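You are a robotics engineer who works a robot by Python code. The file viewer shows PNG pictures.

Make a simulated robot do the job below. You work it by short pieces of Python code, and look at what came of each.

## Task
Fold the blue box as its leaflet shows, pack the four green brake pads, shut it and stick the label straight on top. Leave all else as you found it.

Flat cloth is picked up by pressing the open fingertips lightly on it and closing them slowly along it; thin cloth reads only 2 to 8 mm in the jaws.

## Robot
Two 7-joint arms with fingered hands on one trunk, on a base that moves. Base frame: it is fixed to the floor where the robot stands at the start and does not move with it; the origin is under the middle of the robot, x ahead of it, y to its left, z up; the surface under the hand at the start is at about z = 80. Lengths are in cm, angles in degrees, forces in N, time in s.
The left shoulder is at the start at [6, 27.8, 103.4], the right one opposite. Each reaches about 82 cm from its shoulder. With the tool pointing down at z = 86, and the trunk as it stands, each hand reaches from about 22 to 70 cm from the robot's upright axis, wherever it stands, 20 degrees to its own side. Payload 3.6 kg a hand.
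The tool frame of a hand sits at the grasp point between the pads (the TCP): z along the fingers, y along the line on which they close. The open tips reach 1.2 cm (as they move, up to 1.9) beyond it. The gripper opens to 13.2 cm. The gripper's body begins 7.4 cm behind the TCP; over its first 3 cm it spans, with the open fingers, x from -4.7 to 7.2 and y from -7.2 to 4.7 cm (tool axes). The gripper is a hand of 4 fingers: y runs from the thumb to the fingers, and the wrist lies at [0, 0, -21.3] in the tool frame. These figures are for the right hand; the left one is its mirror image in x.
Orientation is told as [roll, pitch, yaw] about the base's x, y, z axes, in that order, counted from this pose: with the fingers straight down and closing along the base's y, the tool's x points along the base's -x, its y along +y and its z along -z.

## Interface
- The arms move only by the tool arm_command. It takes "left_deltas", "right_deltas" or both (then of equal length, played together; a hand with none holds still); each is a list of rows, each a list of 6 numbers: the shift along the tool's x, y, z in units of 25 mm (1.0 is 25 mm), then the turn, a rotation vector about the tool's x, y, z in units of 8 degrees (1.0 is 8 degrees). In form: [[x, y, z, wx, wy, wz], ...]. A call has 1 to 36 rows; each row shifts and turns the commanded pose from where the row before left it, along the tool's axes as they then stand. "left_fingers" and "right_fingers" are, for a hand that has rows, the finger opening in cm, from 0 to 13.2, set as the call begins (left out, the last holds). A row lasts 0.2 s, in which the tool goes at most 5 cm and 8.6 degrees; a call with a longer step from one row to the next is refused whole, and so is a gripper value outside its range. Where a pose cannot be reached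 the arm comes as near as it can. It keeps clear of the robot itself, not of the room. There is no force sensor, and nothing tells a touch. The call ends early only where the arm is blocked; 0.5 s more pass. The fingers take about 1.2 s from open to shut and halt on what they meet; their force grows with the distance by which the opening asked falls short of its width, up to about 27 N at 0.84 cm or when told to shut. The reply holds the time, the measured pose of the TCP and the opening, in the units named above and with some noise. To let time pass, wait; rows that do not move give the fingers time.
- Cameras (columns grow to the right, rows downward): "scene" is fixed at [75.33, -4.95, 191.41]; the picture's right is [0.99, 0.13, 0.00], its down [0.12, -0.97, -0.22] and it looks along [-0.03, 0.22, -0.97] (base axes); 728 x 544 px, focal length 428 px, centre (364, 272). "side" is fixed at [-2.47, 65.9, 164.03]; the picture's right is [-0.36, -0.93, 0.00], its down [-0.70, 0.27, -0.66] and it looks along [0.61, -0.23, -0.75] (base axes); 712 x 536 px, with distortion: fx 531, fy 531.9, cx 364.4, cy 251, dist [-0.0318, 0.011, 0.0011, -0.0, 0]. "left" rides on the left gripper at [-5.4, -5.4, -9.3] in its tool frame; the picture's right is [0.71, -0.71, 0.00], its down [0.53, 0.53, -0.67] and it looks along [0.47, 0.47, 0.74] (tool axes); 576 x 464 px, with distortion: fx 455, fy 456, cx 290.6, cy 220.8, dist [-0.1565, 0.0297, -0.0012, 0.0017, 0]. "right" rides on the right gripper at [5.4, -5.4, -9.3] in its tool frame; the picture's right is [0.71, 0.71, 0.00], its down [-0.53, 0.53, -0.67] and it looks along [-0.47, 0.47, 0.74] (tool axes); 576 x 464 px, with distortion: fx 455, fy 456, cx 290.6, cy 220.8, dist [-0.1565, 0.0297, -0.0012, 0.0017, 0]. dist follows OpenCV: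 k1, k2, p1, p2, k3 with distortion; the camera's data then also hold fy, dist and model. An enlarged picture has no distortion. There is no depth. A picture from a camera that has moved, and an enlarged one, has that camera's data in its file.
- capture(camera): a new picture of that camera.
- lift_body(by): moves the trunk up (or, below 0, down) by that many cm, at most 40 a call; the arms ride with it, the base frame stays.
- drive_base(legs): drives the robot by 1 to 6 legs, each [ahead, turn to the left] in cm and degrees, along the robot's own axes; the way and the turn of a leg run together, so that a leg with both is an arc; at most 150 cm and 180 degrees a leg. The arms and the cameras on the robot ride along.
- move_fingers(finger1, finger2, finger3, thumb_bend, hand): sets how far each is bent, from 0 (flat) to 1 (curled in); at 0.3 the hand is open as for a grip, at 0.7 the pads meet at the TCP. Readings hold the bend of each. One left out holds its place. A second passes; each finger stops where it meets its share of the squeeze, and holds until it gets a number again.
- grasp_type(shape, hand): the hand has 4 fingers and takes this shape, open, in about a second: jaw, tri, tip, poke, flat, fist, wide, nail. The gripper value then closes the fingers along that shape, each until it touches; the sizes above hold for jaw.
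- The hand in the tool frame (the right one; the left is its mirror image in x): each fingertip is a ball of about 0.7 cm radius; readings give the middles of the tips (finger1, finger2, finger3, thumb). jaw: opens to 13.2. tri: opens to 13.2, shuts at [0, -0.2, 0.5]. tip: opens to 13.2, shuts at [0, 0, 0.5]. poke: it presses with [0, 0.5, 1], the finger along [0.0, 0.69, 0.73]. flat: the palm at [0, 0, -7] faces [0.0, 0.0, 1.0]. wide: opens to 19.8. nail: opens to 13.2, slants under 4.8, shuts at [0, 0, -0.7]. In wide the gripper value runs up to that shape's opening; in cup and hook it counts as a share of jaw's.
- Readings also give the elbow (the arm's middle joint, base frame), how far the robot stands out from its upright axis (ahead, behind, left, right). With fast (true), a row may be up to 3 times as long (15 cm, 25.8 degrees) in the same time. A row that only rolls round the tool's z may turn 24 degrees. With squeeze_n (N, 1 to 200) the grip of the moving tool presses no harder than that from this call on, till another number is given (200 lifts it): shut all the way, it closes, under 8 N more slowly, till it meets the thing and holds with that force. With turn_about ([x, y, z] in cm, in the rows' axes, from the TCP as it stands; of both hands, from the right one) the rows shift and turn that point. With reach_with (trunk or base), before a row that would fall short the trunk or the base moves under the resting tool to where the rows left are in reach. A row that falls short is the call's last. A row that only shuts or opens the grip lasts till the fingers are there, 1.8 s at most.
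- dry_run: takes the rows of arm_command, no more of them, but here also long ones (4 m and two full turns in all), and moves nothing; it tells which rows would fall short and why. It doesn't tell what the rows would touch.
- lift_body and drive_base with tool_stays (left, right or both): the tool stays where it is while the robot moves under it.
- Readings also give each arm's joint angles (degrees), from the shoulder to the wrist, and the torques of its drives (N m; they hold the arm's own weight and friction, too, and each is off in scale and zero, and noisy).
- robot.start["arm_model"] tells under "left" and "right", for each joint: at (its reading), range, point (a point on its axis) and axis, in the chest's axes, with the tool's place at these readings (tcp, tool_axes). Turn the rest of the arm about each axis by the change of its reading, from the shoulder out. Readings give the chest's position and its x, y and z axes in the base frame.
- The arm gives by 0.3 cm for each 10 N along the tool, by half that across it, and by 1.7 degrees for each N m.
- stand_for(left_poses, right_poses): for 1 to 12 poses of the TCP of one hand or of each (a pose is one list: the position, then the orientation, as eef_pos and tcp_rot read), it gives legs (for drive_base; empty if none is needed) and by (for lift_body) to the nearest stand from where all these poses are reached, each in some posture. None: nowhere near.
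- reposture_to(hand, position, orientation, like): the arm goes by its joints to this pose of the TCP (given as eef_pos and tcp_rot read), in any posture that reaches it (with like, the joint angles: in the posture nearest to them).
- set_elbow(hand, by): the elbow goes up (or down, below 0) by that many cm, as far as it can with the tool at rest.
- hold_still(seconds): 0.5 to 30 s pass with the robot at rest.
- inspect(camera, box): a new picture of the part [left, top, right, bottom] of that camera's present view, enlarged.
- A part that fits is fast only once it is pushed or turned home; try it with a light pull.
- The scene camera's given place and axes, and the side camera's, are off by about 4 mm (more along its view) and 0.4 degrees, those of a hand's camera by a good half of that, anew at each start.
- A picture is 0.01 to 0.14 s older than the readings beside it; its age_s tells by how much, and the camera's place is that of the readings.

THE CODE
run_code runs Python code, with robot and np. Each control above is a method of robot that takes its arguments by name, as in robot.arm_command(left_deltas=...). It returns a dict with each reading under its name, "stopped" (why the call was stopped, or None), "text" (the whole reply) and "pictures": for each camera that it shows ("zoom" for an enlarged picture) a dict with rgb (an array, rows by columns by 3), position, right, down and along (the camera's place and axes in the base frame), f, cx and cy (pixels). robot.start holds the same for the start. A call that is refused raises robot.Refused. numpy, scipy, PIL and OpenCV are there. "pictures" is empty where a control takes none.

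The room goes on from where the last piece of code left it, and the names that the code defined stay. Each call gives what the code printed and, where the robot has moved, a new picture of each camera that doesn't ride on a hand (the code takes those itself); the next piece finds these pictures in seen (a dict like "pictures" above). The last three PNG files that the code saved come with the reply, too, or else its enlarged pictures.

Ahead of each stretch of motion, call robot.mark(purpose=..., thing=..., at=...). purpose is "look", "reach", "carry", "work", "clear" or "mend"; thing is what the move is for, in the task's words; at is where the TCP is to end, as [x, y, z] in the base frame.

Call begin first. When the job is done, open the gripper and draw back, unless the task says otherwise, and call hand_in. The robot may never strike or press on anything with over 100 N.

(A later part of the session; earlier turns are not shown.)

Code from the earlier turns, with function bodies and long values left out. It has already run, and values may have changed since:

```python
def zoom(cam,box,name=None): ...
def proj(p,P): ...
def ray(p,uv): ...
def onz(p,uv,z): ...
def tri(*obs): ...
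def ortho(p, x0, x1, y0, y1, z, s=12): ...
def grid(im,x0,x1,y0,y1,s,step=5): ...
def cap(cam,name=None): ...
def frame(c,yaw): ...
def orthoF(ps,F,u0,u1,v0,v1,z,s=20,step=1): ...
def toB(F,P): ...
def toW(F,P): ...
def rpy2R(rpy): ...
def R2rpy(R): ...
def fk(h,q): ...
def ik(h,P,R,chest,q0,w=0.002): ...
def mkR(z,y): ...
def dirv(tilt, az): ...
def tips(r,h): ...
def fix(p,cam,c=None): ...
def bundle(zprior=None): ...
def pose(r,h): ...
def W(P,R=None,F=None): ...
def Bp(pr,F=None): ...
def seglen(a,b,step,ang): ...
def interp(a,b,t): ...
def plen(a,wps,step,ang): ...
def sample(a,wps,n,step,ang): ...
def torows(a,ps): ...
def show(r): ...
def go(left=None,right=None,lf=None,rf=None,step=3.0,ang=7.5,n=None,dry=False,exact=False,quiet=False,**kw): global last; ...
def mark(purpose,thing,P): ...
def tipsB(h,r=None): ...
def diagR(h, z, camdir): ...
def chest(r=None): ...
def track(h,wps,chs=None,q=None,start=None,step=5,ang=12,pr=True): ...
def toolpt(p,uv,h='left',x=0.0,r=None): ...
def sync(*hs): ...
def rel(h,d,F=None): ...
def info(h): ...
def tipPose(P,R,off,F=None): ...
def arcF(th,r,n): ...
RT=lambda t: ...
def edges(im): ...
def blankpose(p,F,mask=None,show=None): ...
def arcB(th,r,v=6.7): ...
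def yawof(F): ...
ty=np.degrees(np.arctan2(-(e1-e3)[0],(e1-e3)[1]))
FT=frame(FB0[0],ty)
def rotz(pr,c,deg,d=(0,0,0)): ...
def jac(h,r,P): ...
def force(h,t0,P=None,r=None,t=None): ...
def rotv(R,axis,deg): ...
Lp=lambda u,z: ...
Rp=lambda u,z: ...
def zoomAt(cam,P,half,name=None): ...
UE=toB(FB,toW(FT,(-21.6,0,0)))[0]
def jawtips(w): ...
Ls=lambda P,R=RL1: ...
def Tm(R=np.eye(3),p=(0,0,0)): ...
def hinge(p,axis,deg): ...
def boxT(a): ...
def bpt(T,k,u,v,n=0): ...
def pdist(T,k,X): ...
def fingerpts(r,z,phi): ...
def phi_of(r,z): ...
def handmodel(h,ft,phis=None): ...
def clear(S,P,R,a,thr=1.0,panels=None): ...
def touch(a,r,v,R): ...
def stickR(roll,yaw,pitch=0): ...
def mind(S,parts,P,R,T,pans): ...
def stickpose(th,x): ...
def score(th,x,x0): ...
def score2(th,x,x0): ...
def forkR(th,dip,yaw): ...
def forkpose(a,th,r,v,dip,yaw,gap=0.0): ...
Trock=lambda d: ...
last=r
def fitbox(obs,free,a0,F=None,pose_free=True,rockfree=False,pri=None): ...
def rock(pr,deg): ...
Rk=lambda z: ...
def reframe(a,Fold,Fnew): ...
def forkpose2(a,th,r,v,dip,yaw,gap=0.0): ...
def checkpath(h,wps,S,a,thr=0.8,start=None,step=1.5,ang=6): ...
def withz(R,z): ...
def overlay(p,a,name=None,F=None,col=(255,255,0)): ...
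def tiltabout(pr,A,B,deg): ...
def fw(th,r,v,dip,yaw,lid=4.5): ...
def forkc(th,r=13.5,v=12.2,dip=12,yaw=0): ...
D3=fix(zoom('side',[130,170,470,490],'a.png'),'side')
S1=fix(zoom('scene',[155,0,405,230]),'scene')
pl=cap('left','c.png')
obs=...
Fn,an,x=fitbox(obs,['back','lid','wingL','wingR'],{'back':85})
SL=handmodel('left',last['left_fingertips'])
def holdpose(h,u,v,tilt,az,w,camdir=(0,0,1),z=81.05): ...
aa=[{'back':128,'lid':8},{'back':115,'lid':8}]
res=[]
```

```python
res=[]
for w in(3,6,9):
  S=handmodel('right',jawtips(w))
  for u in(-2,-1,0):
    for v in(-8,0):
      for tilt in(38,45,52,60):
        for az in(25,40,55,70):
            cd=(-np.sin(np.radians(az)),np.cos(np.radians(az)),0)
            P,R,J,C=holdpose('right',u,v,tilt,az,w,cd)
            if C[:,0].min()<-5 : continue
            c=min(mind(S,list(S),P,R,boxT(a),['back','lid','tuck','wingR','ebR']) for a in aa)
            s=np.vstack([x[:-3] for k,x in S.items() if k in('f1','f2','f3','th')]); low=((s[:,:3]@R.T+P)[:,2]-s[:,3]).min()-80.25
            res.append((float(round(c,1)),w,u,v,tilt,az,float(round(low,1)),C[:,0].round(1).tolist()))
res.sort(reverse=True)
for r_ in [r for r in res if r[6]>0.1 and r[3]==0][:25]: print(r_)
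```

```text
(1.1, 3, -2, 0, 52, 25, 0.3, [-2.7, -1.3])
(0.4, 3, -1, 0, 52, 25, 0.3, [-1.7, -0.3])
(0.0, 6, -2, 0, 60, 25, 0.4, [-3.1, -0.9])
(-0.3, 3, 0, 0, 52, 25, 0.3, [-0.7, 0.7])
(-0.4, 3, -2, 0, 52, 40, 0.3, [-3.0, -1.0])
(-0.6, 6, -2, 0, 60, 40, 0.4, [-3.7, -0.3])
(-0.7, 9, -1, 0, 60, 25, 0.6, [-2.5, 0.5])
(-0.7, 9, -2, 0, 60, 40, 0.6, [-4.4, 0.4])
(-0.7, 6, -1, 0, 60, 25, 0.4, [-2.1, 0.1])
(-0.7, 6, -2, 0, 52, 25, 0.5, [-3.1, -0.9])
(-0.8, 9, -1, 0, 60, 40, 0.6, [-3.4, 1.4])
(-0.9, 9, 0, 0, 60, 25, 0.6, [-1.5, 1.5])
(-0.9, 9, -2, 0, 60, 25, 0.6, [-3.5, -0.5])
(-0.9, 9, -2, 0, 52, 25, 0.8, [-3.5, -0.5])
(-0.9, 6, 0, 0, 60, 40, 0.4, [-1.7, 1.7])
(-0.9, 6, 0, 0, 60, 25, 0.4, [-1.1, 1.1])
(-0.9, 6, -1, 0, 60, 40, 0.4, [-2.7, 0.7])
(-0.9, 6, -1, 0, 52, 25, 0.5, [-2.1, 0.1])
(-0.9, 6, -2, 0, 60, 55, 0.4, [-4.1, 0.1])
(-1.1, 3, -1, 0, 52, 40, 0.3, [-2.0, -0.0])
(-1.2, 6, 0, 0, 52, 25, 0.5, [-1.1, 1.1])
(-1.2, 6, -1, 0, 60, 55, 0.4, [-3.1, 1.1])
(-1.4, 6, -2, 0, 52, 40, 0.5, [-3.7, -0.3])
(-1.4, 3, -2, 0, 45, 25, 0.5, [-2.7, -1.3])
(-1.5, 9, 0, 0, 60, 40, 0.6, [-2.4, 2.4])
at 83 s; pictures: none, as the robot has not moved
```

```python
FB=Fn
P,R,J,C=holdpose('right',1.8,-25.8,35,90,7); S=handmodel('right',jawtips(7))
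print(C,[c for a in aa+[{'back':100},{'back':80}] for c in clear(S,P,R,a,1.0)]); track('right',[W(P+[0,0,2],R),W(P,R)])
P,R,J,C=holdpose('right',-2,1,52,25,3,(-np.sin(np.radians(25)),np.cos(np.radians(25)),0)); S=handmodel('right',jawtips(3))
print(C,[c for a in aa for c in clear(S,P,R,a,1.0)]); track('right',[W(P+[0,0,2],R),W(P,R)]); go(right=[W(P+[0,0,2],R)],dry=True)
print([toB(FB,toW(FT,(-21.6,v,0))) for v in(-26,0,26)])
```

```text
[[  4.76 -25.8   81.05]
 [ -1.16 -25.8   81.05]] [('f1', 'ebR', 0.31, 15), ('f2', 'inR', 0.07, 15), ('f2', 'table', 0.33, 0), ('f3', 'inR', 0.07, 15), ('f3', 'table', 0.33, 0), ('f1', 'ebR', 0.72, 14), ('f2', 'inR', 0.07, 15), ('f2', 'table', 0.33, 0), ('f3', 'inR', 0.07, 15), ('f3', 'table', 0.33, 0), ('f2', 'inR', 0.07, 15), ('f2', 'table', 0.33, 0), ('f3', 'inR', 0.07, 15), ('f3', 'table', 0.33, 0), ('f2', 'inR', 0.07, 15), ('f2', 'table', 0.33, 0), ('f3', 'inR', 0.07, 15), ('f3', 'table', 0.33, 0)]
right [  1.8  -23.67  85.15] q [ 38.  51. -21. 105.  89. -87.  92.] err 0.0 elbow [-20. -52.  93.] wrist [  2. -36. 103.]
right [  1.8  -23.67  83.15] q [ 36.  50. -22. 104.  87. -86.  90.] err 0.0 elbow [-21. -52.  92.] wrist [  2. -36. 101.]
[[-2.65  2.4  81.05]
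 [-1.35 -0.4  81.05]] [('f3', 'base', 0.07, 15), ('f3', 'table', 0.33, 0), ('th', 'base', 0.07, 15), ('th', 'table', 0.33, 0), ('f3', 'base', 0.07, 15), ('f3', 'table', 0.33, 0), ('th', 'base', 0.07, 15), ('th', 'table', 0.33, 0)]
right [-1.5   1.23 84.57] q [ 64.  22. -72. 120.  13. -91. 123.] err 0.0 elbow [-10. -34.  94.] wrist [-17.  -6.  98.]
right [-1.5   1.23 82.57] q [ 62.  22. -74. 118.  11. -88. 123.] err 0.0 elbow [-11. -34.  93.] wrist [-17.  -6.  96.]
10 rows; every row is in reach
right fingertips at the last pose, as now bent (base frame): [[31.8, 55.7, 87.6], [37.3, 49.0, 87.7], [33.2, 45.6, 80.8], [27.6, 52.3, 80.8]]
[array([ -3.83, -25.9 ,   0.  ]), array([-5.74,  0.03,  0.  ]), array([-7.66, 25.96,  0.  ])]
at 83 s; pictures: scene, side
```

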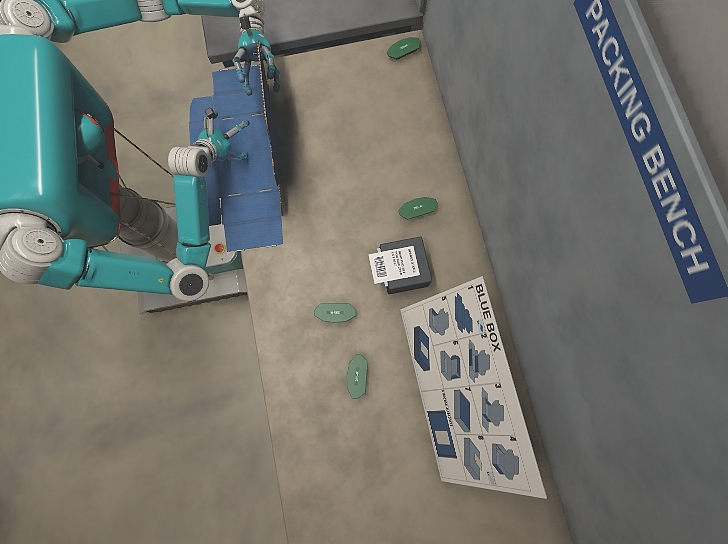

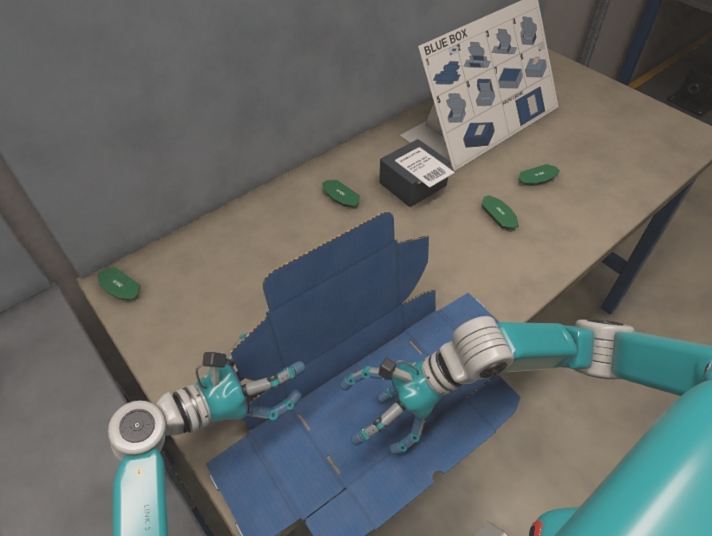

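```python
PH,RHf,J,C=holdpose('right',-2,1,52,25,3,(-np.sin(np.radians(25)),np.cos(np.radians(25)),0))
SR=handmodel('right',jawtips(3))
up=rel('right',(0,0,2.8))
wr=[up,W(PH+[0,0,2.5],RHf),W(PH+[0,0,0.6],RHf)]
checkpath('right',wr,handmodel('right',jawtips(5)),{'back':80,'lid':4},0.3,start=pose(last,'right'))
mark('reach','blue box base',wr[-1][0])
go(right=wr,left=[forkc(82)],rf=3.0,lf=6.0,step=2); info('right'); info('left')
T0R3=np.array(last['right_joint torques'])
D3=fix(zoom('side',[130,170,470,490],'a.png'),'side'); S1=fix(zoom('scene',[155,0,405,230]),'scene')
overlay(D3,an,'a.png'); overlay(S1,an,'b.png'); pl=cap('left','c.png')
```

```text
14 / 15 [-1.5   1.23 83.17] [('f3', 'base', 0.11, 15), ('th', 'base', 0.11, 15)]
left B [10.05 12.21 93.64] err [0.07 0.01 0.14] ang 0.4 w 6.02 q [55, 40, -33, 67, -48, 73, -114]
right B [-1.42  1.13 83.23] err [ 0.07 -0.11  0.06] ang 0.4 w 2.96 q [63, 23, -73, 120, 12, -90, 124]
right tips [[-0.92, 3.13, 84.18], [0.36, 0.29, 84.04], [-1.32, -0.48, 81.67], [-2.58, 2.34, 81.75]] tool [[2.23, -0.06, 0.44], [-0.05, 2.07, 0.5], [-2.19, -0.05, 0.5], [0.05, -2.18, 0.49]] tq [10.61, 1.01, 3.97, 4.25, -0.36, 0.17, 0.02]
left tips [[12.98, 11.28, 95.66], [12.24, 12.27, 90.6], [7.09, 12.14, 91.37], [7.91, 11.13, 96.4]] tool [[-3.65, 0.01, 0.48], [0.02, 3.71, 0.55], [3.69, 0.0, 0.55], [-0.03, -3.62, 0.51]] tq [12.43, 6.78, 6.91, 3.44, 0.53, -0.09, 0.08]
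at 87 s; pictures: scene, side, a.png, b.png, c.png
```

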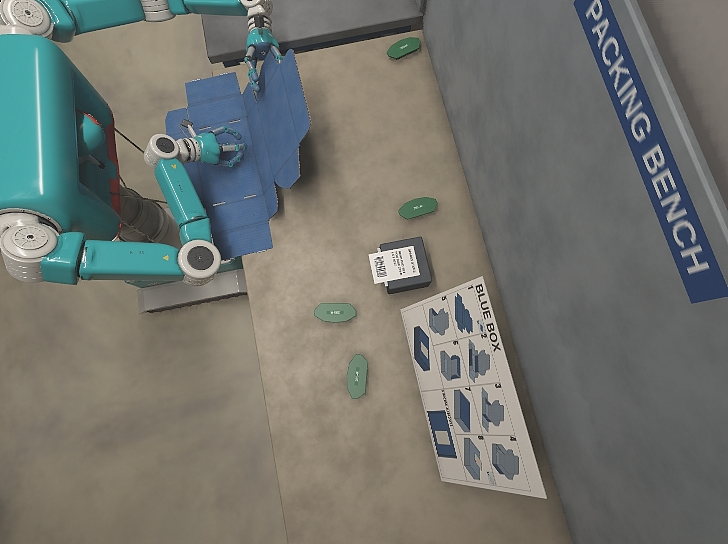

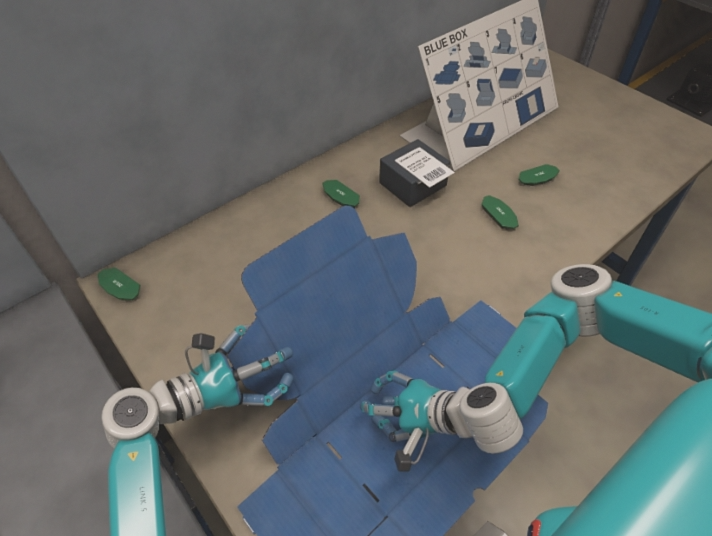

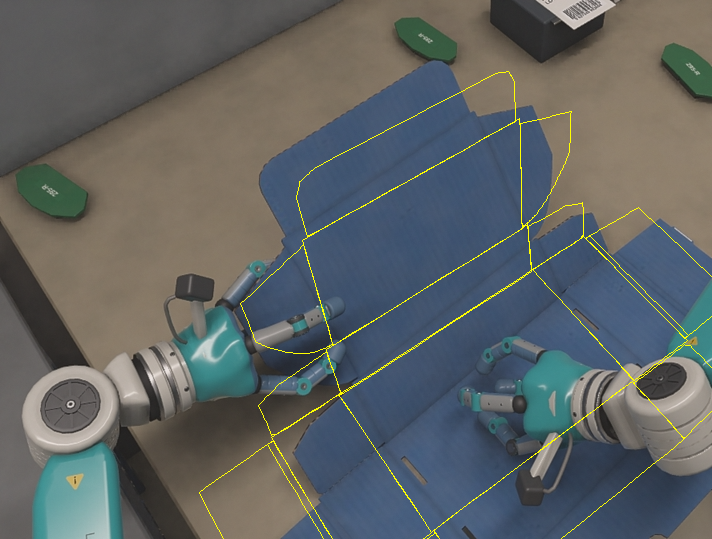

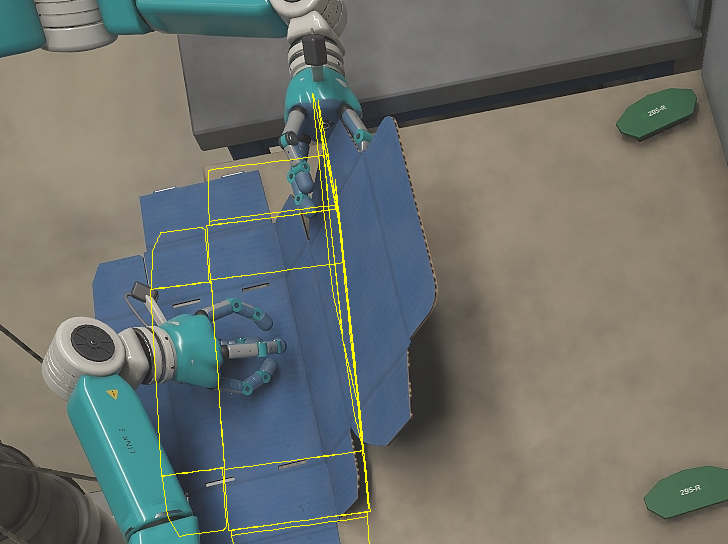

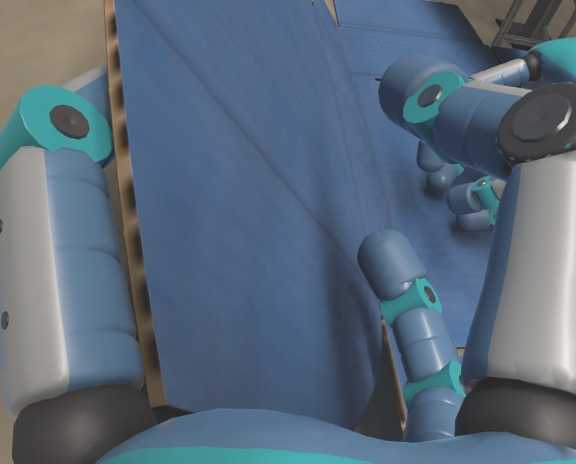

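```python
D3=fix(zoom('side',[160,190,560,536],'a.png'),'side'); S1=fix(zoom('scene',[135,20,385,270],'b.png'),'scene')
```

```text
at 87 s; pictures: a.png, b.png
```

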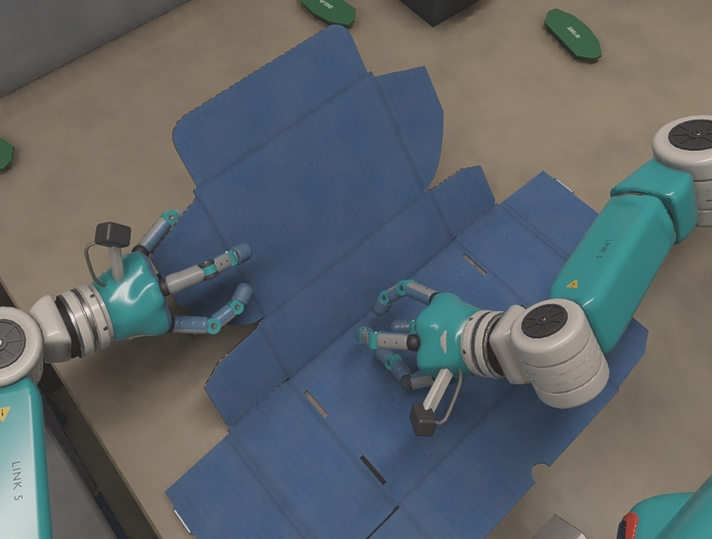

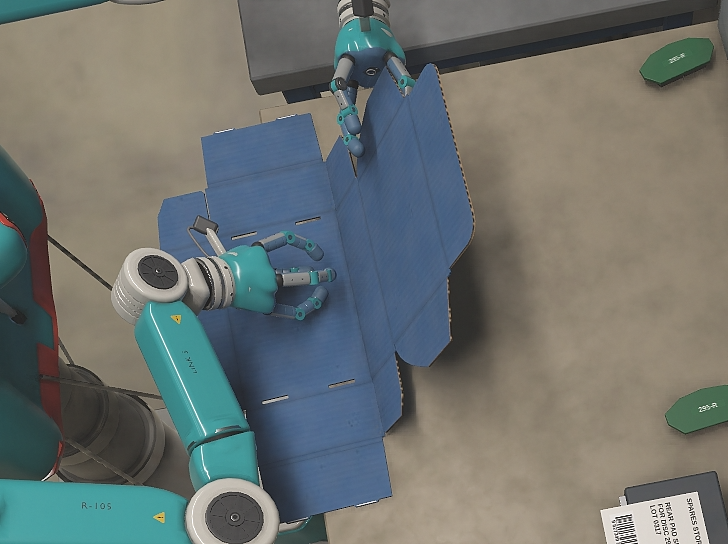

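```python
obs=[(D3,'wingR',28.35,-17.9,(425,66)),(D3,'ebR',13.8,-19.8,(479,165)),(D3,'lid',31.4,-11.43,(372,71)),(D3,'lid',31.4,11.43,(193,192)),(D3,'back',15.62,-12.2,(430,189)),(D3,'ebL',13.8,19.8,(205,388)),
(D3,'base',4.28,11.87,(316,404)),(D3,'base',-4.28,11.87,(373,470)),(D3,'inL',7.48,27.8,(165,492)),(D3,'inR',7.48,-27.8,(543,171)),(D3,'base',4.28,-11.87,(475,264)),
(S1,'inL',-7.48,27.8,(202,137)),(S1,'inL',7.48,27.8,(311,113)),(S1,'base',-4.28,-11.87,(275,399)),(S1,'base',4.28,-11.87,(342,383)),(S1,'base',4.28,11.87,(307,220)),(S1,'inR',7.48,-27.8,(391,497)),(S1,'ebL',13.8,19.8,(340,135)),(S1,'wingR',28.35,-17.9,(451,341))]
Fn,an,x=fitbox(obs,['back','lid','wingL','wingR'],{'back':55},rockfree=True)
an=reframe(an,FB,Fn); FB=Fn
print(toB(FT,FB[0]),yawof(FB)-ty,[toB(FB,toW(FT,(-21.6,v,0))) for v in(-26,0,26)])
SL=handmodel('left',last['left_fingertips']); print(clear(SL,*Bp(pose(last,'left')),an,0.7)); info('right'); info('left')
print(toB(FB,np.r_[last['robot x, y, heading'][:2],0]))
```

```text
pose [-5.58 -1.6   6.06] rock 0.8 {'back': np.float64(53.6), 'lid': np.float64(0.7), 'wingL': np.float64(0.0), 'wingR': np.float64(0.0)} res [0.11 0.17 0.1  0.12 0.07 0.1  0.03 0.03 0.06 0.06 0.07 0.12 0.1  0.11 0.11 0.15 0.19 0.07 0.04]
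[-21.55  -1.64   0.  ] 1.8391178040522043 [array([ -0.83, -24.35,   0.  ]), array([0.01, 1.64, 0.  ]), array([ 0.84, 27.63,  0.  ])]
[('f1', 'lid', -0.21, 14), ('f1', 'wingL', -0.18, 14), ('palm', 'wingL', 0.58, 40)]
right tips [[5.13, 4.22, 84.18], [6.11, 1.26, 84.04], [4.35, 0.66, 81.67], [3.4, 3.6, 81.75]] tool [[2.23, -0.06, 0.44], [-0.05, 2.07, 0.5], [-2.19, -0.05, 0.5], [0.05, -2.18, 0.49]] tq [10.61, 1.01, 3.97, 4.25, -0.36, 0.17, 0.02]
left tips [[19.81, 10.85, 95.66], [19.19, 11.91, 90.6], [14.04, 12.33, 91.37], [14.75, 11.23, 96.4]] tool [[-3.65, 0.01, 0.48], [0.02, 3.71, 0.55], [3.69, 0.0, 0.55], [-0.03, -3.62, 0.51]] tq [12.43, 6.78, 6.91, 3.44, 0.53, -0.09, 0.08]
[-39.44   1.83   0.  ]
at 87 s; pictures: none, as the robot has not moved
```

```python
sync()
t=tipsB('right'); dz=81.2-t[2][2]
F2=frame(toW(FB,(5.6,0,0)),yawof(FB))
def forkc(th,r=13.5,v=12.2,dip=12,yaw=0,F=None):
    T=boxT({'back':th}); return W(bpt(T,'lid',8.1+r,v,0),forkR(th,dip,yaw),F)
r1=rel('right',(0.6,-1.0,dz)); r2=rel('right',(3.4,-1.0,dz)); r3=rel('right',(9.0,-1.0,dz))
track('left',[forkc(50,15,12.4,8,8),forkc(47,14.5,12.4,6,15,F2)])
mark('mend','blue box',r3[0])
go(right=[r1,r2],left=[forkc(50,15,12.4,8,8)],lf=8.5,step=1.0)
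go(right=[r3],left=[forkc(47,14.5,12.4,6,15,F2)],step=1.0); info('right'); info('left')
D3=fix(zoom('side',[130,170,530,516],'a.png'),'side'); S1=fix(zoom('scene',[155,20,405,270],'b.png'),'scene'); pl=cap('left','c.png')
```

```text
left [17.74 12.4  91.62] q [ 47.  46. -36.  79. -44.  52. -82.] err 0.0 elbow [-11.  46.  93.] wrist [15. 33. 95.]
left [23.59 12.4  90.73] q [ 51.  39. -36.  66. -44.  50. -85.] err 0.0 elbow [-9. 43. 93.] wrist [18. 33. 93.]
left B [17.76 12.39 91.46] err [ 0.02 -0.01 -0.16] ang 0.2 w 8.46 q [47, 45, -36, 80, -45, 52, -82]
right B [ 7.79  1.36 82.82] err [-0.03  0.09  0.06] ang 0.0 w 2.96 q [63, 25, -72, 115, 14, -83, 122]
left B [23.59 12.55 90.64] err [ 0.    0.15 -0.09] ang 0.3 w 8.46 q [50, 39, -35, 67, -45, 50, -84]
right B [13.45  1.28 82.79] err [0.04 0.01 0.03] ang 0.0 w 2.94 q [66, 25, -70, 104, 18, -74, 117]
right tips [[14.16, 3.23, 83.74], [15.14, 0.27, 83.6], [13.38, -0.33, 81.23], [12.43, 2.61, 81.31]] tool [[2.23, -0.06, 0.44], [-0.05, 2.07, 0.5], [-2.19, -0.05, 0.5], [0.05, -2.18, 0.49]] tq [11.05, 2.81, 4.21, 3.69, -0.19, 0.1, 0.05]
left tips [[28.39, 13.39, 90.9], [23.91, 12.64, 85.75], [18.95, 10.77, 90.3], [23.5, 11.49, 95.48]] tool [[-4.86, 0.0, 0.42], [-0.03, 4.87, 0.51], [4.95, -0.03, 0.53], [0.05, -4.93, 0.48]] tq [12.46, 6.16, 7.17, 3.47, 0.46, 0.08, -0.01]
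at 91 s; pictures: scene, side, a.png, b.png, c.png
```

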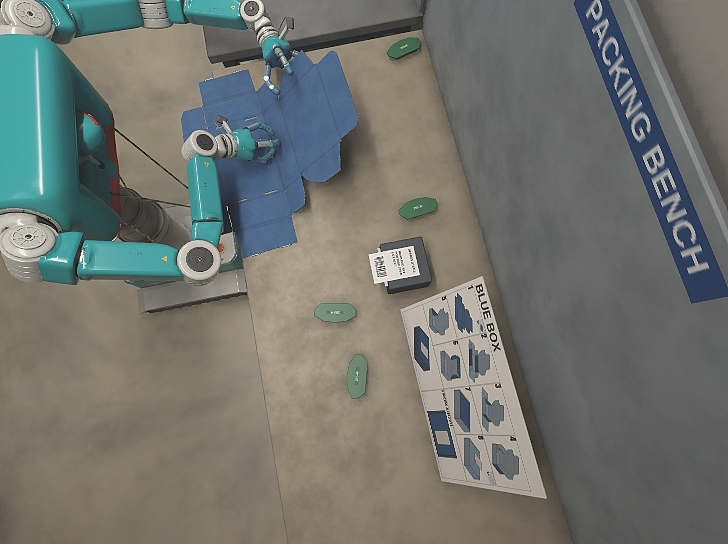

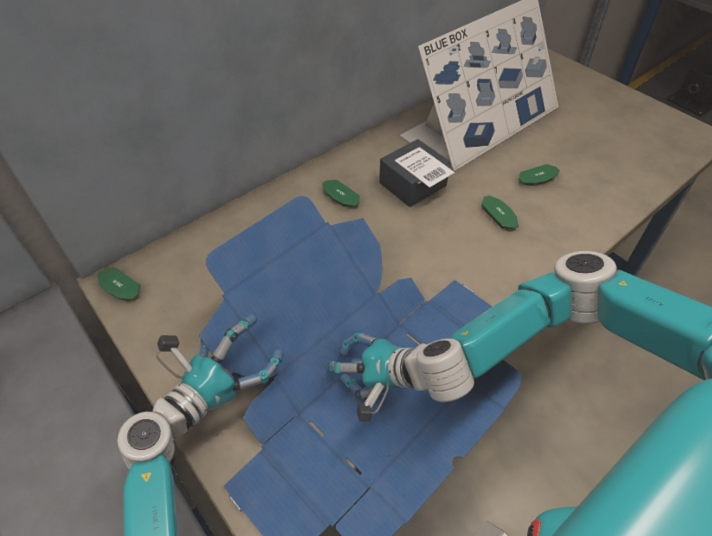

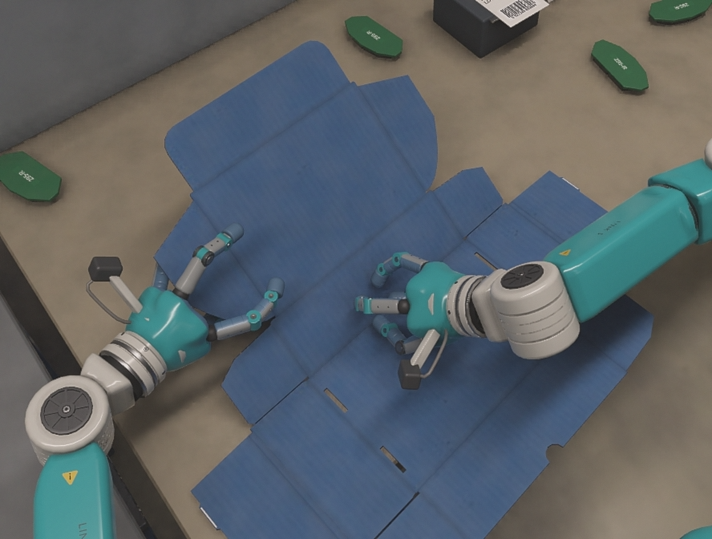

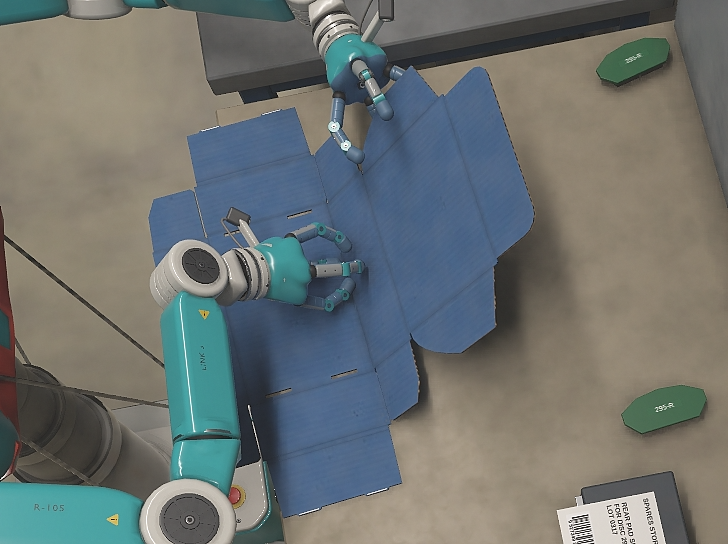

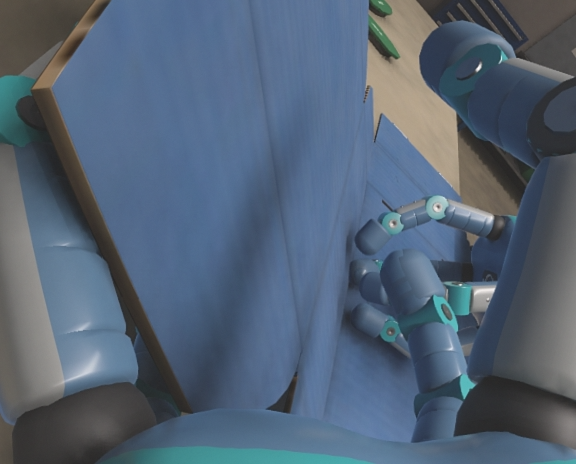

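```python
obs=[(D3,'wingR',28.35,-17.9,(408,76)),(D3,'ebR',13.8,-19.8,(484,168)),(D3,'lid',31.4,-11.43,(354,82)),(D3,'lid',31.4,11.43,(189,194)),(D3,'back',15.62,-12.2,(433,191)),(D3,'ebL',13.8,19.8,(222,384)),
(D3,'base',4.28,11.87,(336,399)),(D3,'base',-4.28,11.87,(392,459)),(D3,'inL',7.48,27.8,(191,492)),(D3,'inR',7.48,-27.8,(549,171)),(D3,'wingL',28.35,17.9,(154,255)),
(S1,'inL',-7.48,27.8,(187,136)),(S1,'inL',7.48,27.8,(294,108)),(S1,'base',-4.28,-11.87,(279,392)),(S1,'base',4.28,-11.87,(344,374)),(S1,'base',4.28,11.87,(299,213)),(S1,'inR',7.48,-27.8,(401,484)),(S1,'wingR',28.35,-17.9,(495,326)),(S1,'wingL',28.35,17.9,(410,66))]
def upd(obs,free,a0,**kw):
    global FB,an,UE
    Fn,a,x=fitbox(obs,free,a0,**kw); an=reframe(a,FB,Fn); FB=Fn
    e=[toB(FB,toW(FT,(-21.6,v,0))) for v in(-26,0,26)]; UE=min(p[0] for p in e)
    print('in table frame',toB(FT,FB[0]),'yaw %.1f'%(yawof(FB)-ty),'edge',e,'robot',toB(FB,np.r_[last['robot x, y, heading'][:2],0]))
upd(obs,['back','lid','wingL','wingR'],{'back':42},rockfree=True)
SL=handmodel('left',last['left_fingertips']); print(clear(SL,*Bp(pose(last,'left')),an,0.7)); info('right'); info('left')
```

```text
pose [ 5.28 -0.4   2.88] rock 0.5 {'back': np.float64(43.5), 'lid': np.float64(-5.3), 'wingL': np.float64(3.4), 'wingR': np.float64(1.8)} res [0.05 0.19 0.06 0.15 0.15 0.13 0.17 0.1  0.14 0.05 0.2  0.08 0.2  0.17 0.03 0.13 0.18 0.17 0.11]
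in table frame [-16.27  -1.87   0.  ] yaw 4.7 edge [array([ -7.3 , -23.61,   0.  ]), array([-5.16,  2.3 ,  0.  ]), array([-3.02, 28.21,  0.  ])] robot [-44.55   4.47   0.  ]
[('f1', 'wingL', 0.51, 3)]
right tips [[9.05, 3.18, 83.74], [9.88, 0.17, 83.6], [8.1, -0.34, 81.23], [7.3, 2.65, 81.31]] tool [[2.23, -0.06, 0.44], [-0.05, 2.07, 0.5], [-2.19, -0.05, 0.5], [0.05, -2.18, 0.49]] tq [11.05, 2.81, 4.21, 3.69, -0.19, 0.1, 0.05]
left tips [[23.77, 12.61, 90.9], [19.27, 12.09, 85.75], [14.22, 10.47, 90.3], [18.8, 10.96, 95.48]] tool [[-4.86, 0.0, 0.42], [-0.03, 4.87, 0.51], [4.95, -0.03, 0.53], [0.05, -4.93, 0.48]] tq [12.46, 6.16, 7.17, 3.47, 0.46, 0.08, -0.01]
at 91 s; pictures: none, as the robot has not moved
```

```python
PH,RHs,J,C=holdpose('right',1.2,-26.3,43,90,9); SR=handmodel('right',jawtips(9))
print(C,[(t,c) for t in(60,90,110,130,150) for c in clear(SR,PH,RHs,{'back':t,'lid':6},0.6) if c[1] not in('inR','table')])
sync()
wr=[rel('right',(-2.5,-1,3)),W(PH+[0,2,4],RHs),W(PH+[0,0,0.6],RHs)]
checkpath('right',wr,SR,an,0.3); track('right',wr)
JL=jawtips(3.0)*[-1,1,1]; SLJ=handmodel('left',JL)
def fw(th,r,v,dip,yaw,lid=5,lag=0):
    a={'back':th,'lid':lid,'wingL':3}; P,R=forkpose2(a,th+3-lag,r,v,dip,yaw); c=[c for c in clear(SLJ,P,R,a,0.5) if c[2]<-0.25 or c[1] not in('lid','wingL') or c[0] in('palm','cam')]; print(th,P,c); return W(P,R)
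wl=[fw(50,14.2,11.9,5,13,0),fw(70,13.8,11.9,7,8,2),fw(90,13.5,12.1,10,3,4),fw(110,13.5,12.2,12,0,6),fw(125,13.5,12.2,11,0,6,3),fw(138,13.5,12.2,10,0,6,8),fw(149,13.5,12.2,9,0,6,14)]
track('left',wl);
```

```text
[[  4.86 -26.3   81.05]
 [ -2.46 -26.3   81.05]] []
0 / 21 [ 7.34  0.91 83.88] [('f3', 'base', -0.43, 15), ('f3', 'table', -0.05, 0), ('th', 'base', -0.36, 15), ('th', 'table', -0.01, 0)]
right [ 5.75  0.27 85.79] q [ 67.  28. -68. 112.  20. -80. 118.] err 0.0 elbow [-14. -33.  96.] wrist [-10.  -4.  99.]
right [  1.2  -21.96  87.91] q [ 50.  58. -35.  93. 109. -79.  75.] err 0.0 elbow [-25. -48.  99.] wrist [  1. -36. 103.]
right [  1.2  -23.96  84.51] q [ 46.  58. -35.  90. 109. -79.  69.] err 0.0 elbow [-26. -48.  97.] wrist [  1. -38. 100.]
50 [16.72 11.9  91.43] []
70 [11.9 11.9 93.4] []
90 [ 7.01 12.1  93.57] []
110 [ 2.38 12.2  92.32] []
125 [-0.5  12.2  90.49] []
138 [-2.51 12.2  88.42] []
149 [-3.81 12.2  86.43] []
left [16.72 11.9  91.43] q [ 47.  41. -33.  75. -47.  46. -86.] err 0.0 elbow [-14.  46.  92.] wrist [12. 33. 93.]
left [11.9 11.9 93.4] q [ 44.  46. -31.  87. -51.  47. -97.] err 0.0 elbow [-15.  48.  92.] wrist [ 9. 33. 96.]
left [ 7.01 12.1  93.57] q [  40.   48.  -29.   96.  -56.   51. -111.] err 0.0 elbow [-17.  50.  92.] wrist [ 6. 33. 97.]
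left [ 2.38 12.2  92.32] q [  34.   49.  -26.  105.  -60.   52. -128.] err 0.0 elbow [-19.  51.  91.] wrist [ 2. 33. 97.]
left [-0.5  12.2  90.49] q [  27.   48.  -24.  110.  -63.   51. -140.] err 0.0 elbow [-22.  52.  89.] wrist [-0. 33. 95.]
left [-2.51 12.2  88.42] q [  22.   46.  -23.  112.  -65.   51. -151.] err 0.0 elbow [-24.  52.  87.] wrist [-3. 33. 92.]
left [-3.81 12.2  86.43] q [  18.   44.  -23.  112.  -65.   51. -159.] err 0.0 elbow [-26.  51.  85.] wrist [-4. 33. 90.]
at 91 s; pictures: none, as the robot has not moved
```

```python
mark('reach','blue box side panel',wr[-1][0])
go(right=wr[:1],step=2,quiet=True)
go(right=wr[1:],left=[wl[0]],rf=9.0,lf=4.0,step=3); info('right')
T0R3=np.array(last['right_joint torques']); sync('right')
go(right=[W(PH+[0,0,-1.0],RHs)],step=0.6); info('right'); print(force('right',T0R3,tips(last,'right')[1:3].mean(0))); info('left')
```

```text
left B [16.63 11.99 91.4 ] err [-0.09  0.09 -0.03] ang 0.2 w 3.88 q [47, 42, -35, 76, -45, 45, -87]
right B [  1.41 -24.02  84.41] err [ 0.21 -0.06 -0.1 ] ang 0.3 w 8.91 q [49, 61, -40, 90, 112, -75, 68]
right tips [[4.99, -21.07, 86.5], [5.02, -26.28, 81.56], [-2.17, -26.23, 81.55], [-2.27, -20.98, 86.59]] tool [[5.06, 0.02, 0.5], [-0.01, 5.09, 0.56], [-5.06, -0.03, 0.57], [0.04, -5.23, 0.47]] tq [10.72, 7.09, 4.44, 3.3, 0.41, 0.32, -0.07]
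left B [16.62 11.88 91.41] err [-0.1  -0.02 -0.02] ang 0.2 w 3.88 q [47, 42, -35, 76, -44, 45, -87]
right B [  1.25 -24.06  83.91] err [ 0.05 -0.1   1.  ] ang 0.4 w 8.77 q [48, 60, -41, 90, 112, -75, 68]
right tips [[4.83, -21.1, 85.98], [4.78, -26.33, 81.19], [-2.25, -26.31, 81.14], [-2.43, -21.01, 86.08]] tool [[5.06, 0.02, 0.5], [-0.01, 4.98, 0.47], [-4.97, 0.01, 0.49], [0.04, -5.23, 0.47]] tq [4.51, 4.82, -2.31, 2.63, -0.99, -0.38, -0.02]
[ -0.25   2.14 -16.49]
left tips [[19.44, 11.84, 91.8], [17.11, 11.64, 88.7], [14.13, 10.79, 90.9], [16.47, 10.97, 94.0]] tool [[-2.77, -0.02, 0.64], [0.0, 2.7, 0.57], [2.72, 0.04, 0.55], [-0.06, -2.68, 0.63]] tq [11.84, 6.73, 7.66, 3.88, 0.39, -0.02, 0.06]
at 96 s; pictures: scene, side
```

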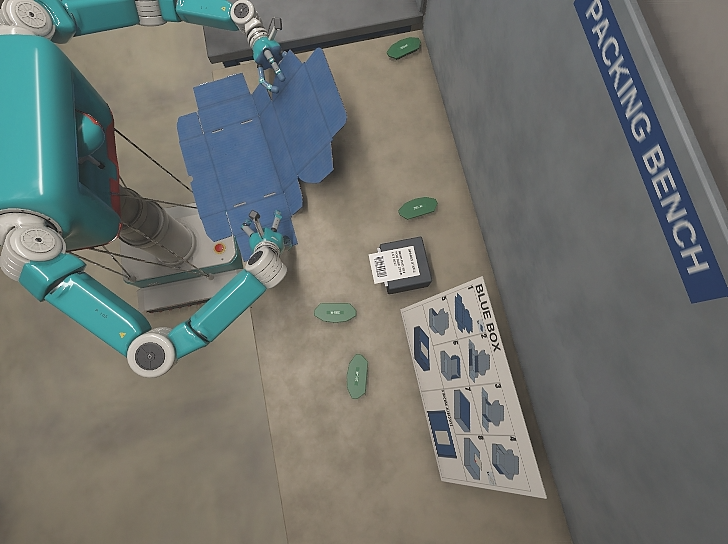

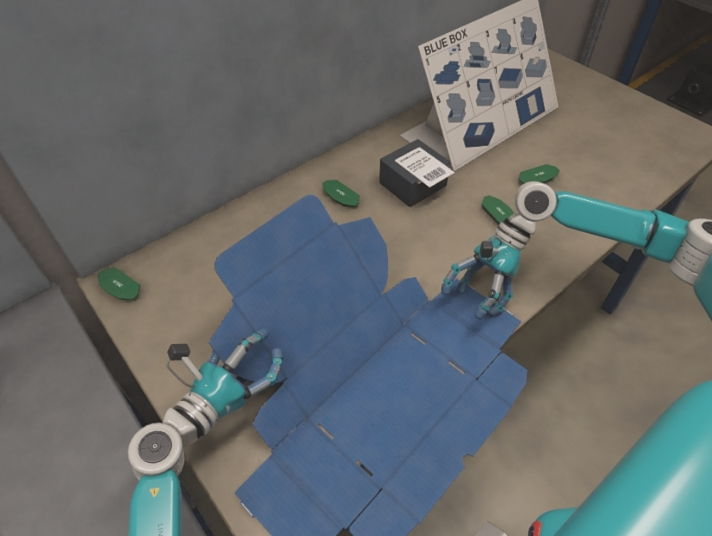

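```python
go(right=[rel('right',(0,0,-0.5))],step=0.6); print(force('right',T0R3,tips(last,'right')[1:3].mean(0)))
D3=fix(zoom('side',[130,170,540,536],'a.png'),'side'); S1=fix(zoom('scene',[155,20,405,270],'b.png'),'scene')
```

```text
left B [16.52 11.85 91.47] err [-0.2  -0.05  0.04] ang 0.3 w 3.88 q [47, 42, -35, 76, -44, 45, -87]
right B [  1.26 -24.06  83.92] err [ 0.06 -0.1   1.51] ang 0.8 w 8.82 q [48, 60, -41, 90, 111, -75, 68]
[  2.57   2.82 -25.56]
at 96 s; pictures: scene, side, a.png, b.png
```

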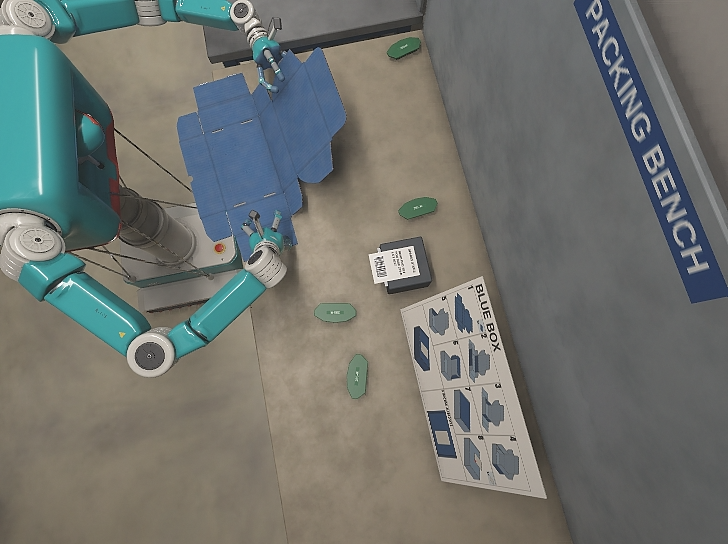

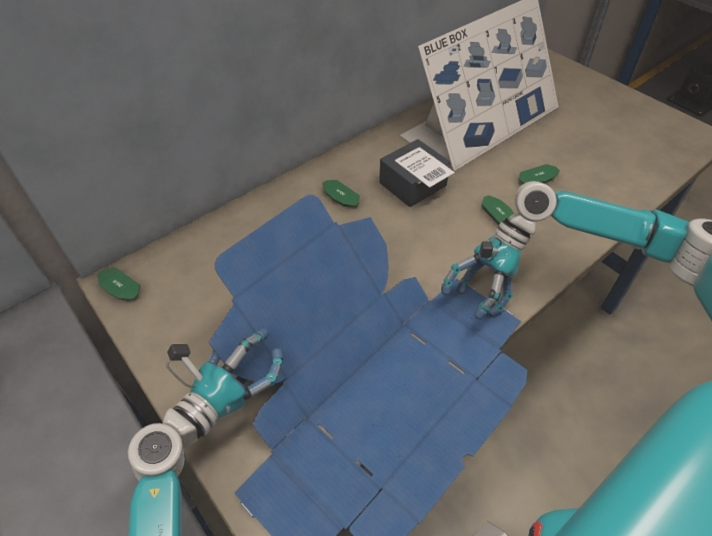

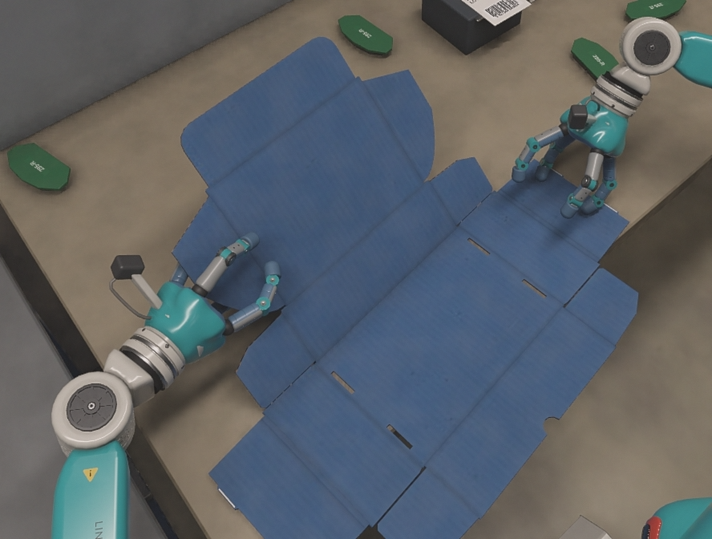

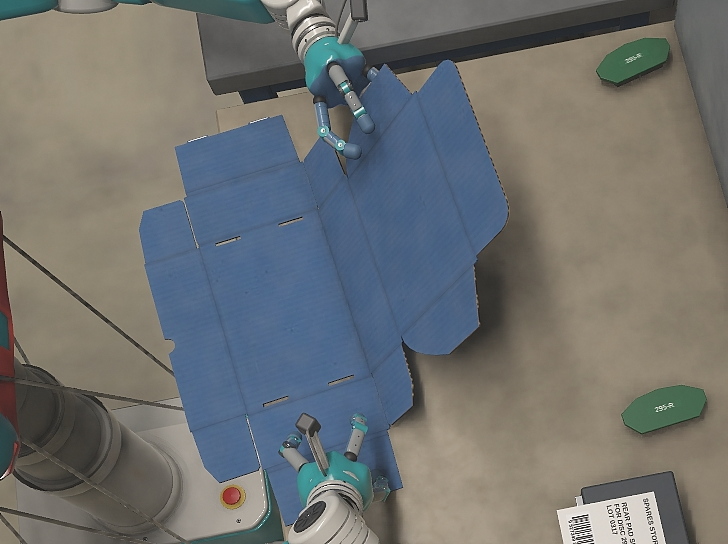

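```python
obs=[(D3,'wingR',28.35,-17.9,(408,70)),(D3,'ebR',13.8,-19.8,(474,157)),(D3,'lid',31.4,-11.43,(359,76)),(D3,'lid',31.4,11.43,(206,193)),(D3,'ebL',13.8,19.8,(236,371)),
(D3,'base',4.28,11.87,(343,382)),(D3,'base',-4.28,11.87,(400,436)),(D3,'inL',7.48,27.8,(209,473)),(D3,'base',4.28,-11.87,(479,246)),(D3,'base',-4.28,-11.87,(534,287)),(D3,'wingL',28.35,17.9,(171,253)),
(S1,'inL',-7.48,27.8,(176,147)),(S1,'inL',7.48,27.8,(282,115)),(S1,'base',-4.28,-11.87,(275,401)),(S1,'base',4.28,-11.87,(341,380)),(S1,'base',4.28,11.87,(290,222)),(S1,'base',-4.28,11.87,(228,241)),(S1,'inR',7.48,-27.8,(402,488)),(S1,'wingR',28.35,-17.9,(479,323)),(S1,'wingL',28.35,17.9,(385,64))]
upd(obs,['back','lid','wingL','wingR'],{'back':46})
info('right')
wl=[fw(56,14.4,12.0,5,12,0),fw(70,14.0,12.0,7,8,2),fw(90,13.5,12.1,10,3,4),fw(110,13.5,12.2,12,0,6),fw(125,13.5,12.2,11,0,6,3)]
mark('work','blue box back wall',wl[-1][0])
go(left=wl,step=1.6,ang=6); info('left')
D3=fix(zoom('side',[130,170,540,536]),'side'); S1=fix(zoom('scene',[135,20,385,270]),'scene')
overlay(D3,{'back':125,'lid':6},'a.png'); overlay(S1,{'back':125,'lid':6},'b.png');
```

```text
pose [-0.92 -0.88  2.13] rock 0.0 {'back': np.float64(47.3), 'lid': np.float64(-0.2), 'wingL': np.float64(-0.1), 'wingR': np.float64(0.7)} res [0.09 0.09 0.15 0.17 0.2  0.09 0.09 0.06 0.15 0.18 0.14 0.14 0.02 0.21 0.13 0.16 0.04 0.2  0.42 0.07]
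in table frame [-17.11  -2.82   0.  ] yaw 6.9 edge [array([ -7.22, -22.48,   0.  ]), array([-4.12,  3.34,  0.  ]), array([-1.02, 29.15,  0.  ])] robot [-43.4    6.97   0.  ]
right tips [[5.02, -20.44, 85.98], [4.75, -25.69, 81.22], [-2.27, -25.37, 81.16], [-2.23, -20.02, 86.06]] tool [[5.06, 0.02, 0.5], [-0.01, 4.98, 0.47], [-4.97, 0.01, 0.49], [0.04, -5.23, 0.47]] tq [1.11, 4.22, -5.29, 1.21, -2.04, -0.2, -0.19]
56 [15.6  12.   92.44] []
70 [11.96 12.   93.59] []
90 [ 7.01 12.1  93.57] []
110 [ 2.38 12.2  92.32] []
125 [-0.5  12.2  90.49] []
left B [-0.35 12.16 90.49] err [ 0.15 -0.04  0.  ] ang 0.5 w 3.94 q [27, 50, -27, 115, -66, 44, -137]
right B [  1.31 -23.25  83.95] err [ 0.04 -0.1   1.54] ang 0.8 w 8.84 q [49, 60, -41, 90, 111, -75, 68]
left tips [[0.09, 11.21, 93.02], [2.37, 11.77, 89.93], [-0.76, 12.11, 87.75], [-2.98, 11.43, 90.87]] tool [[-2.7, -0.02, 0.47], [0.02, 2.76, 0.5], [2.72, 0.04, 0.55], [-0.06, -2.68, 0.63]] tq [8.0, 6.16, 5.98, 3.17, 0.34, -0.05, 0.1]
at 100 s; pictures: scene, side, a.png, b.png
```

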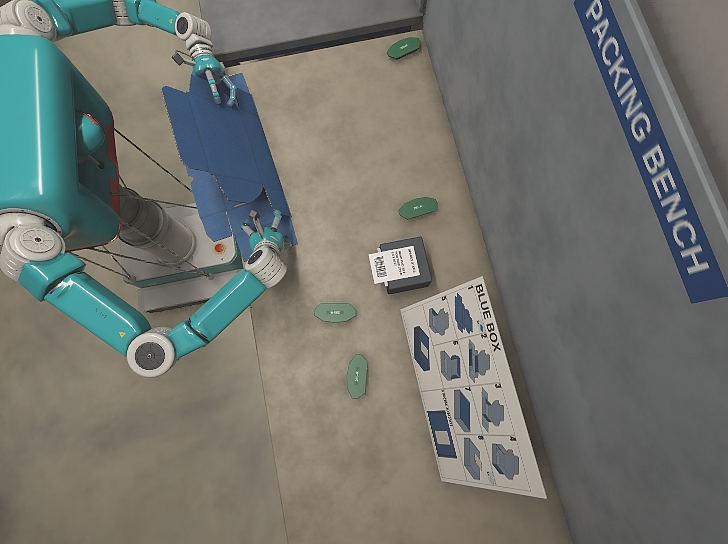

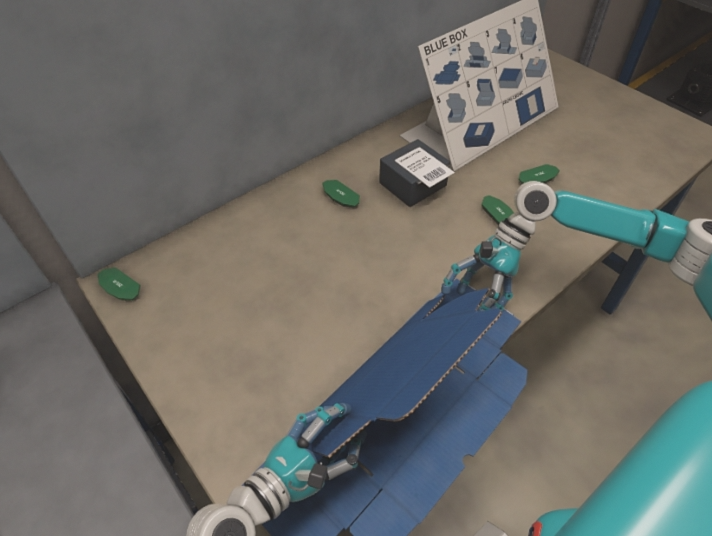

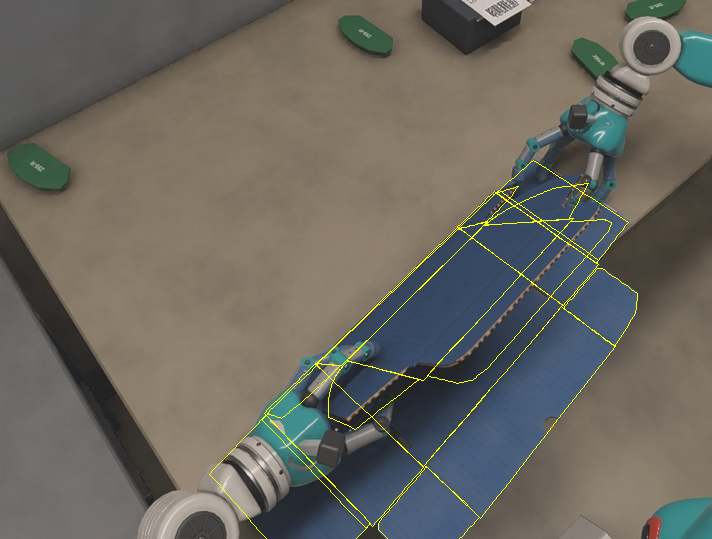

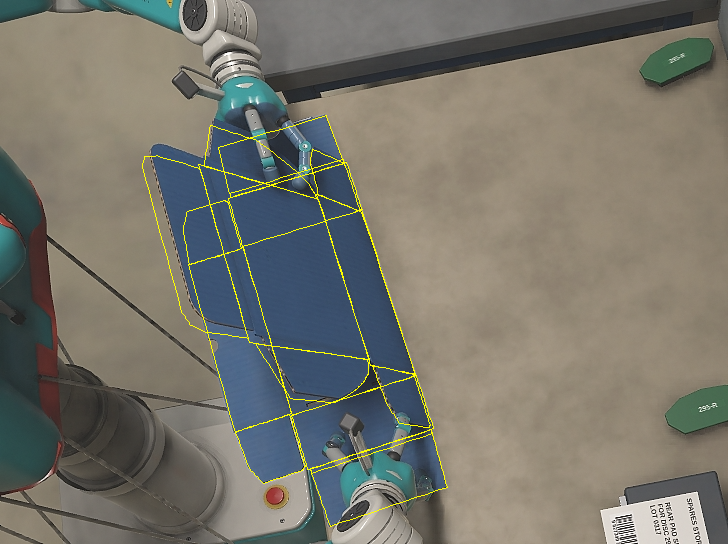

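```python
JL=jawtips(4.0)*[-1,1,1]; SLJ=handmodel('left',JL)
wl2=[fw(138,13.5,12.2,10,0,4,6),fw(147,13.5,12.2,10,0,4,10),fw(154,13.5,12.2,10,0,4,12)]
track('left',wl2)
go(left=wl2,step=1.2,ang=5); info('left')
r=robot.hold_still(seconds=2); last=r; info('left')
D3=fix(zoom('side',[130,170,540,536]),'side'); S1=fix(zoom('scene',[135,20,385,270]),'scene')
overlay(D3,{'back':154,'lid':4},'a.png'); overlay(S1,{'back':154,'lid':4},'b.png');
```

```text
138 [-2.66 12.2  88.25] []
147 [-3.72 12.2  86.61] []
154 [-4.39 12.2  85.2 ] [('f3', 'sideL', -0.09, 6), ('f3', 'table', 0.17, 0)]
left [-2.66 12.2  88.25] q [  21.   48.  -26.  117.  -68.   44. -149.] err 0.0 elbow [-22.  54.  87.] wrist [-3. 33. 92.]
left [-3.72 12.2  86.61] q [  18.   47.  -26.  117.  -69.   44. -156.] err 0.0 elbow [-23.  54.  86.] wrist [-4. 33. 90.]
left [-4.39 12.2  85.2 ] q [  16.   45.  -26.  117.  -70.   45. -163.] err 0.0 elbow [-24.  54.  85.] wrist [-4. 33. 89.]
left B [-4.17 12.19 85.51] err [ 0.22 -0.01  0.31] ang 1.5 w 4.04 q [16, 44, -26, 117, -70, 45, -164]
right B [  1.2  -23.24  83.97] err [-0.06 -0.09  1.56] ang 0.8 w 8.97 q [49, 60, -41, 90, 111, -75, 68]
left tips [[-4.72, 11.3, 88.04], [-1.01, 11.59, 86.09], [-3.58, 12.07, 82.8], [-6.8, 11.62, 84.94]] tool [[-2.7, -0.02, 0.47], [-0.02, 3.22, 0.53], [2.72, 0.04, 0.55], [-0.06, -2.68, 0.63]] tq [4.25, 5.45, -0.19, 3.35, -0.04, 1.21, 0.43]
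left tips [[-4.79, 11.06, 87.84], [-1.75, 11.43, 85.69], [-3.69, 11.86, 82.6], [-6.94, 11.55, 84.77]] tool [[-2.7, -0.02, 0.47], [0.03, 2.54, 0.48], [2.72, 0.04, 0.55], [-0.06, -2.73, 0.48]] tq [4.77, 6.49, 2.45, 3.3, 0.13, 0.8, 0.28]
at 104 s; pictures: scene, side, a.png, b.png
```

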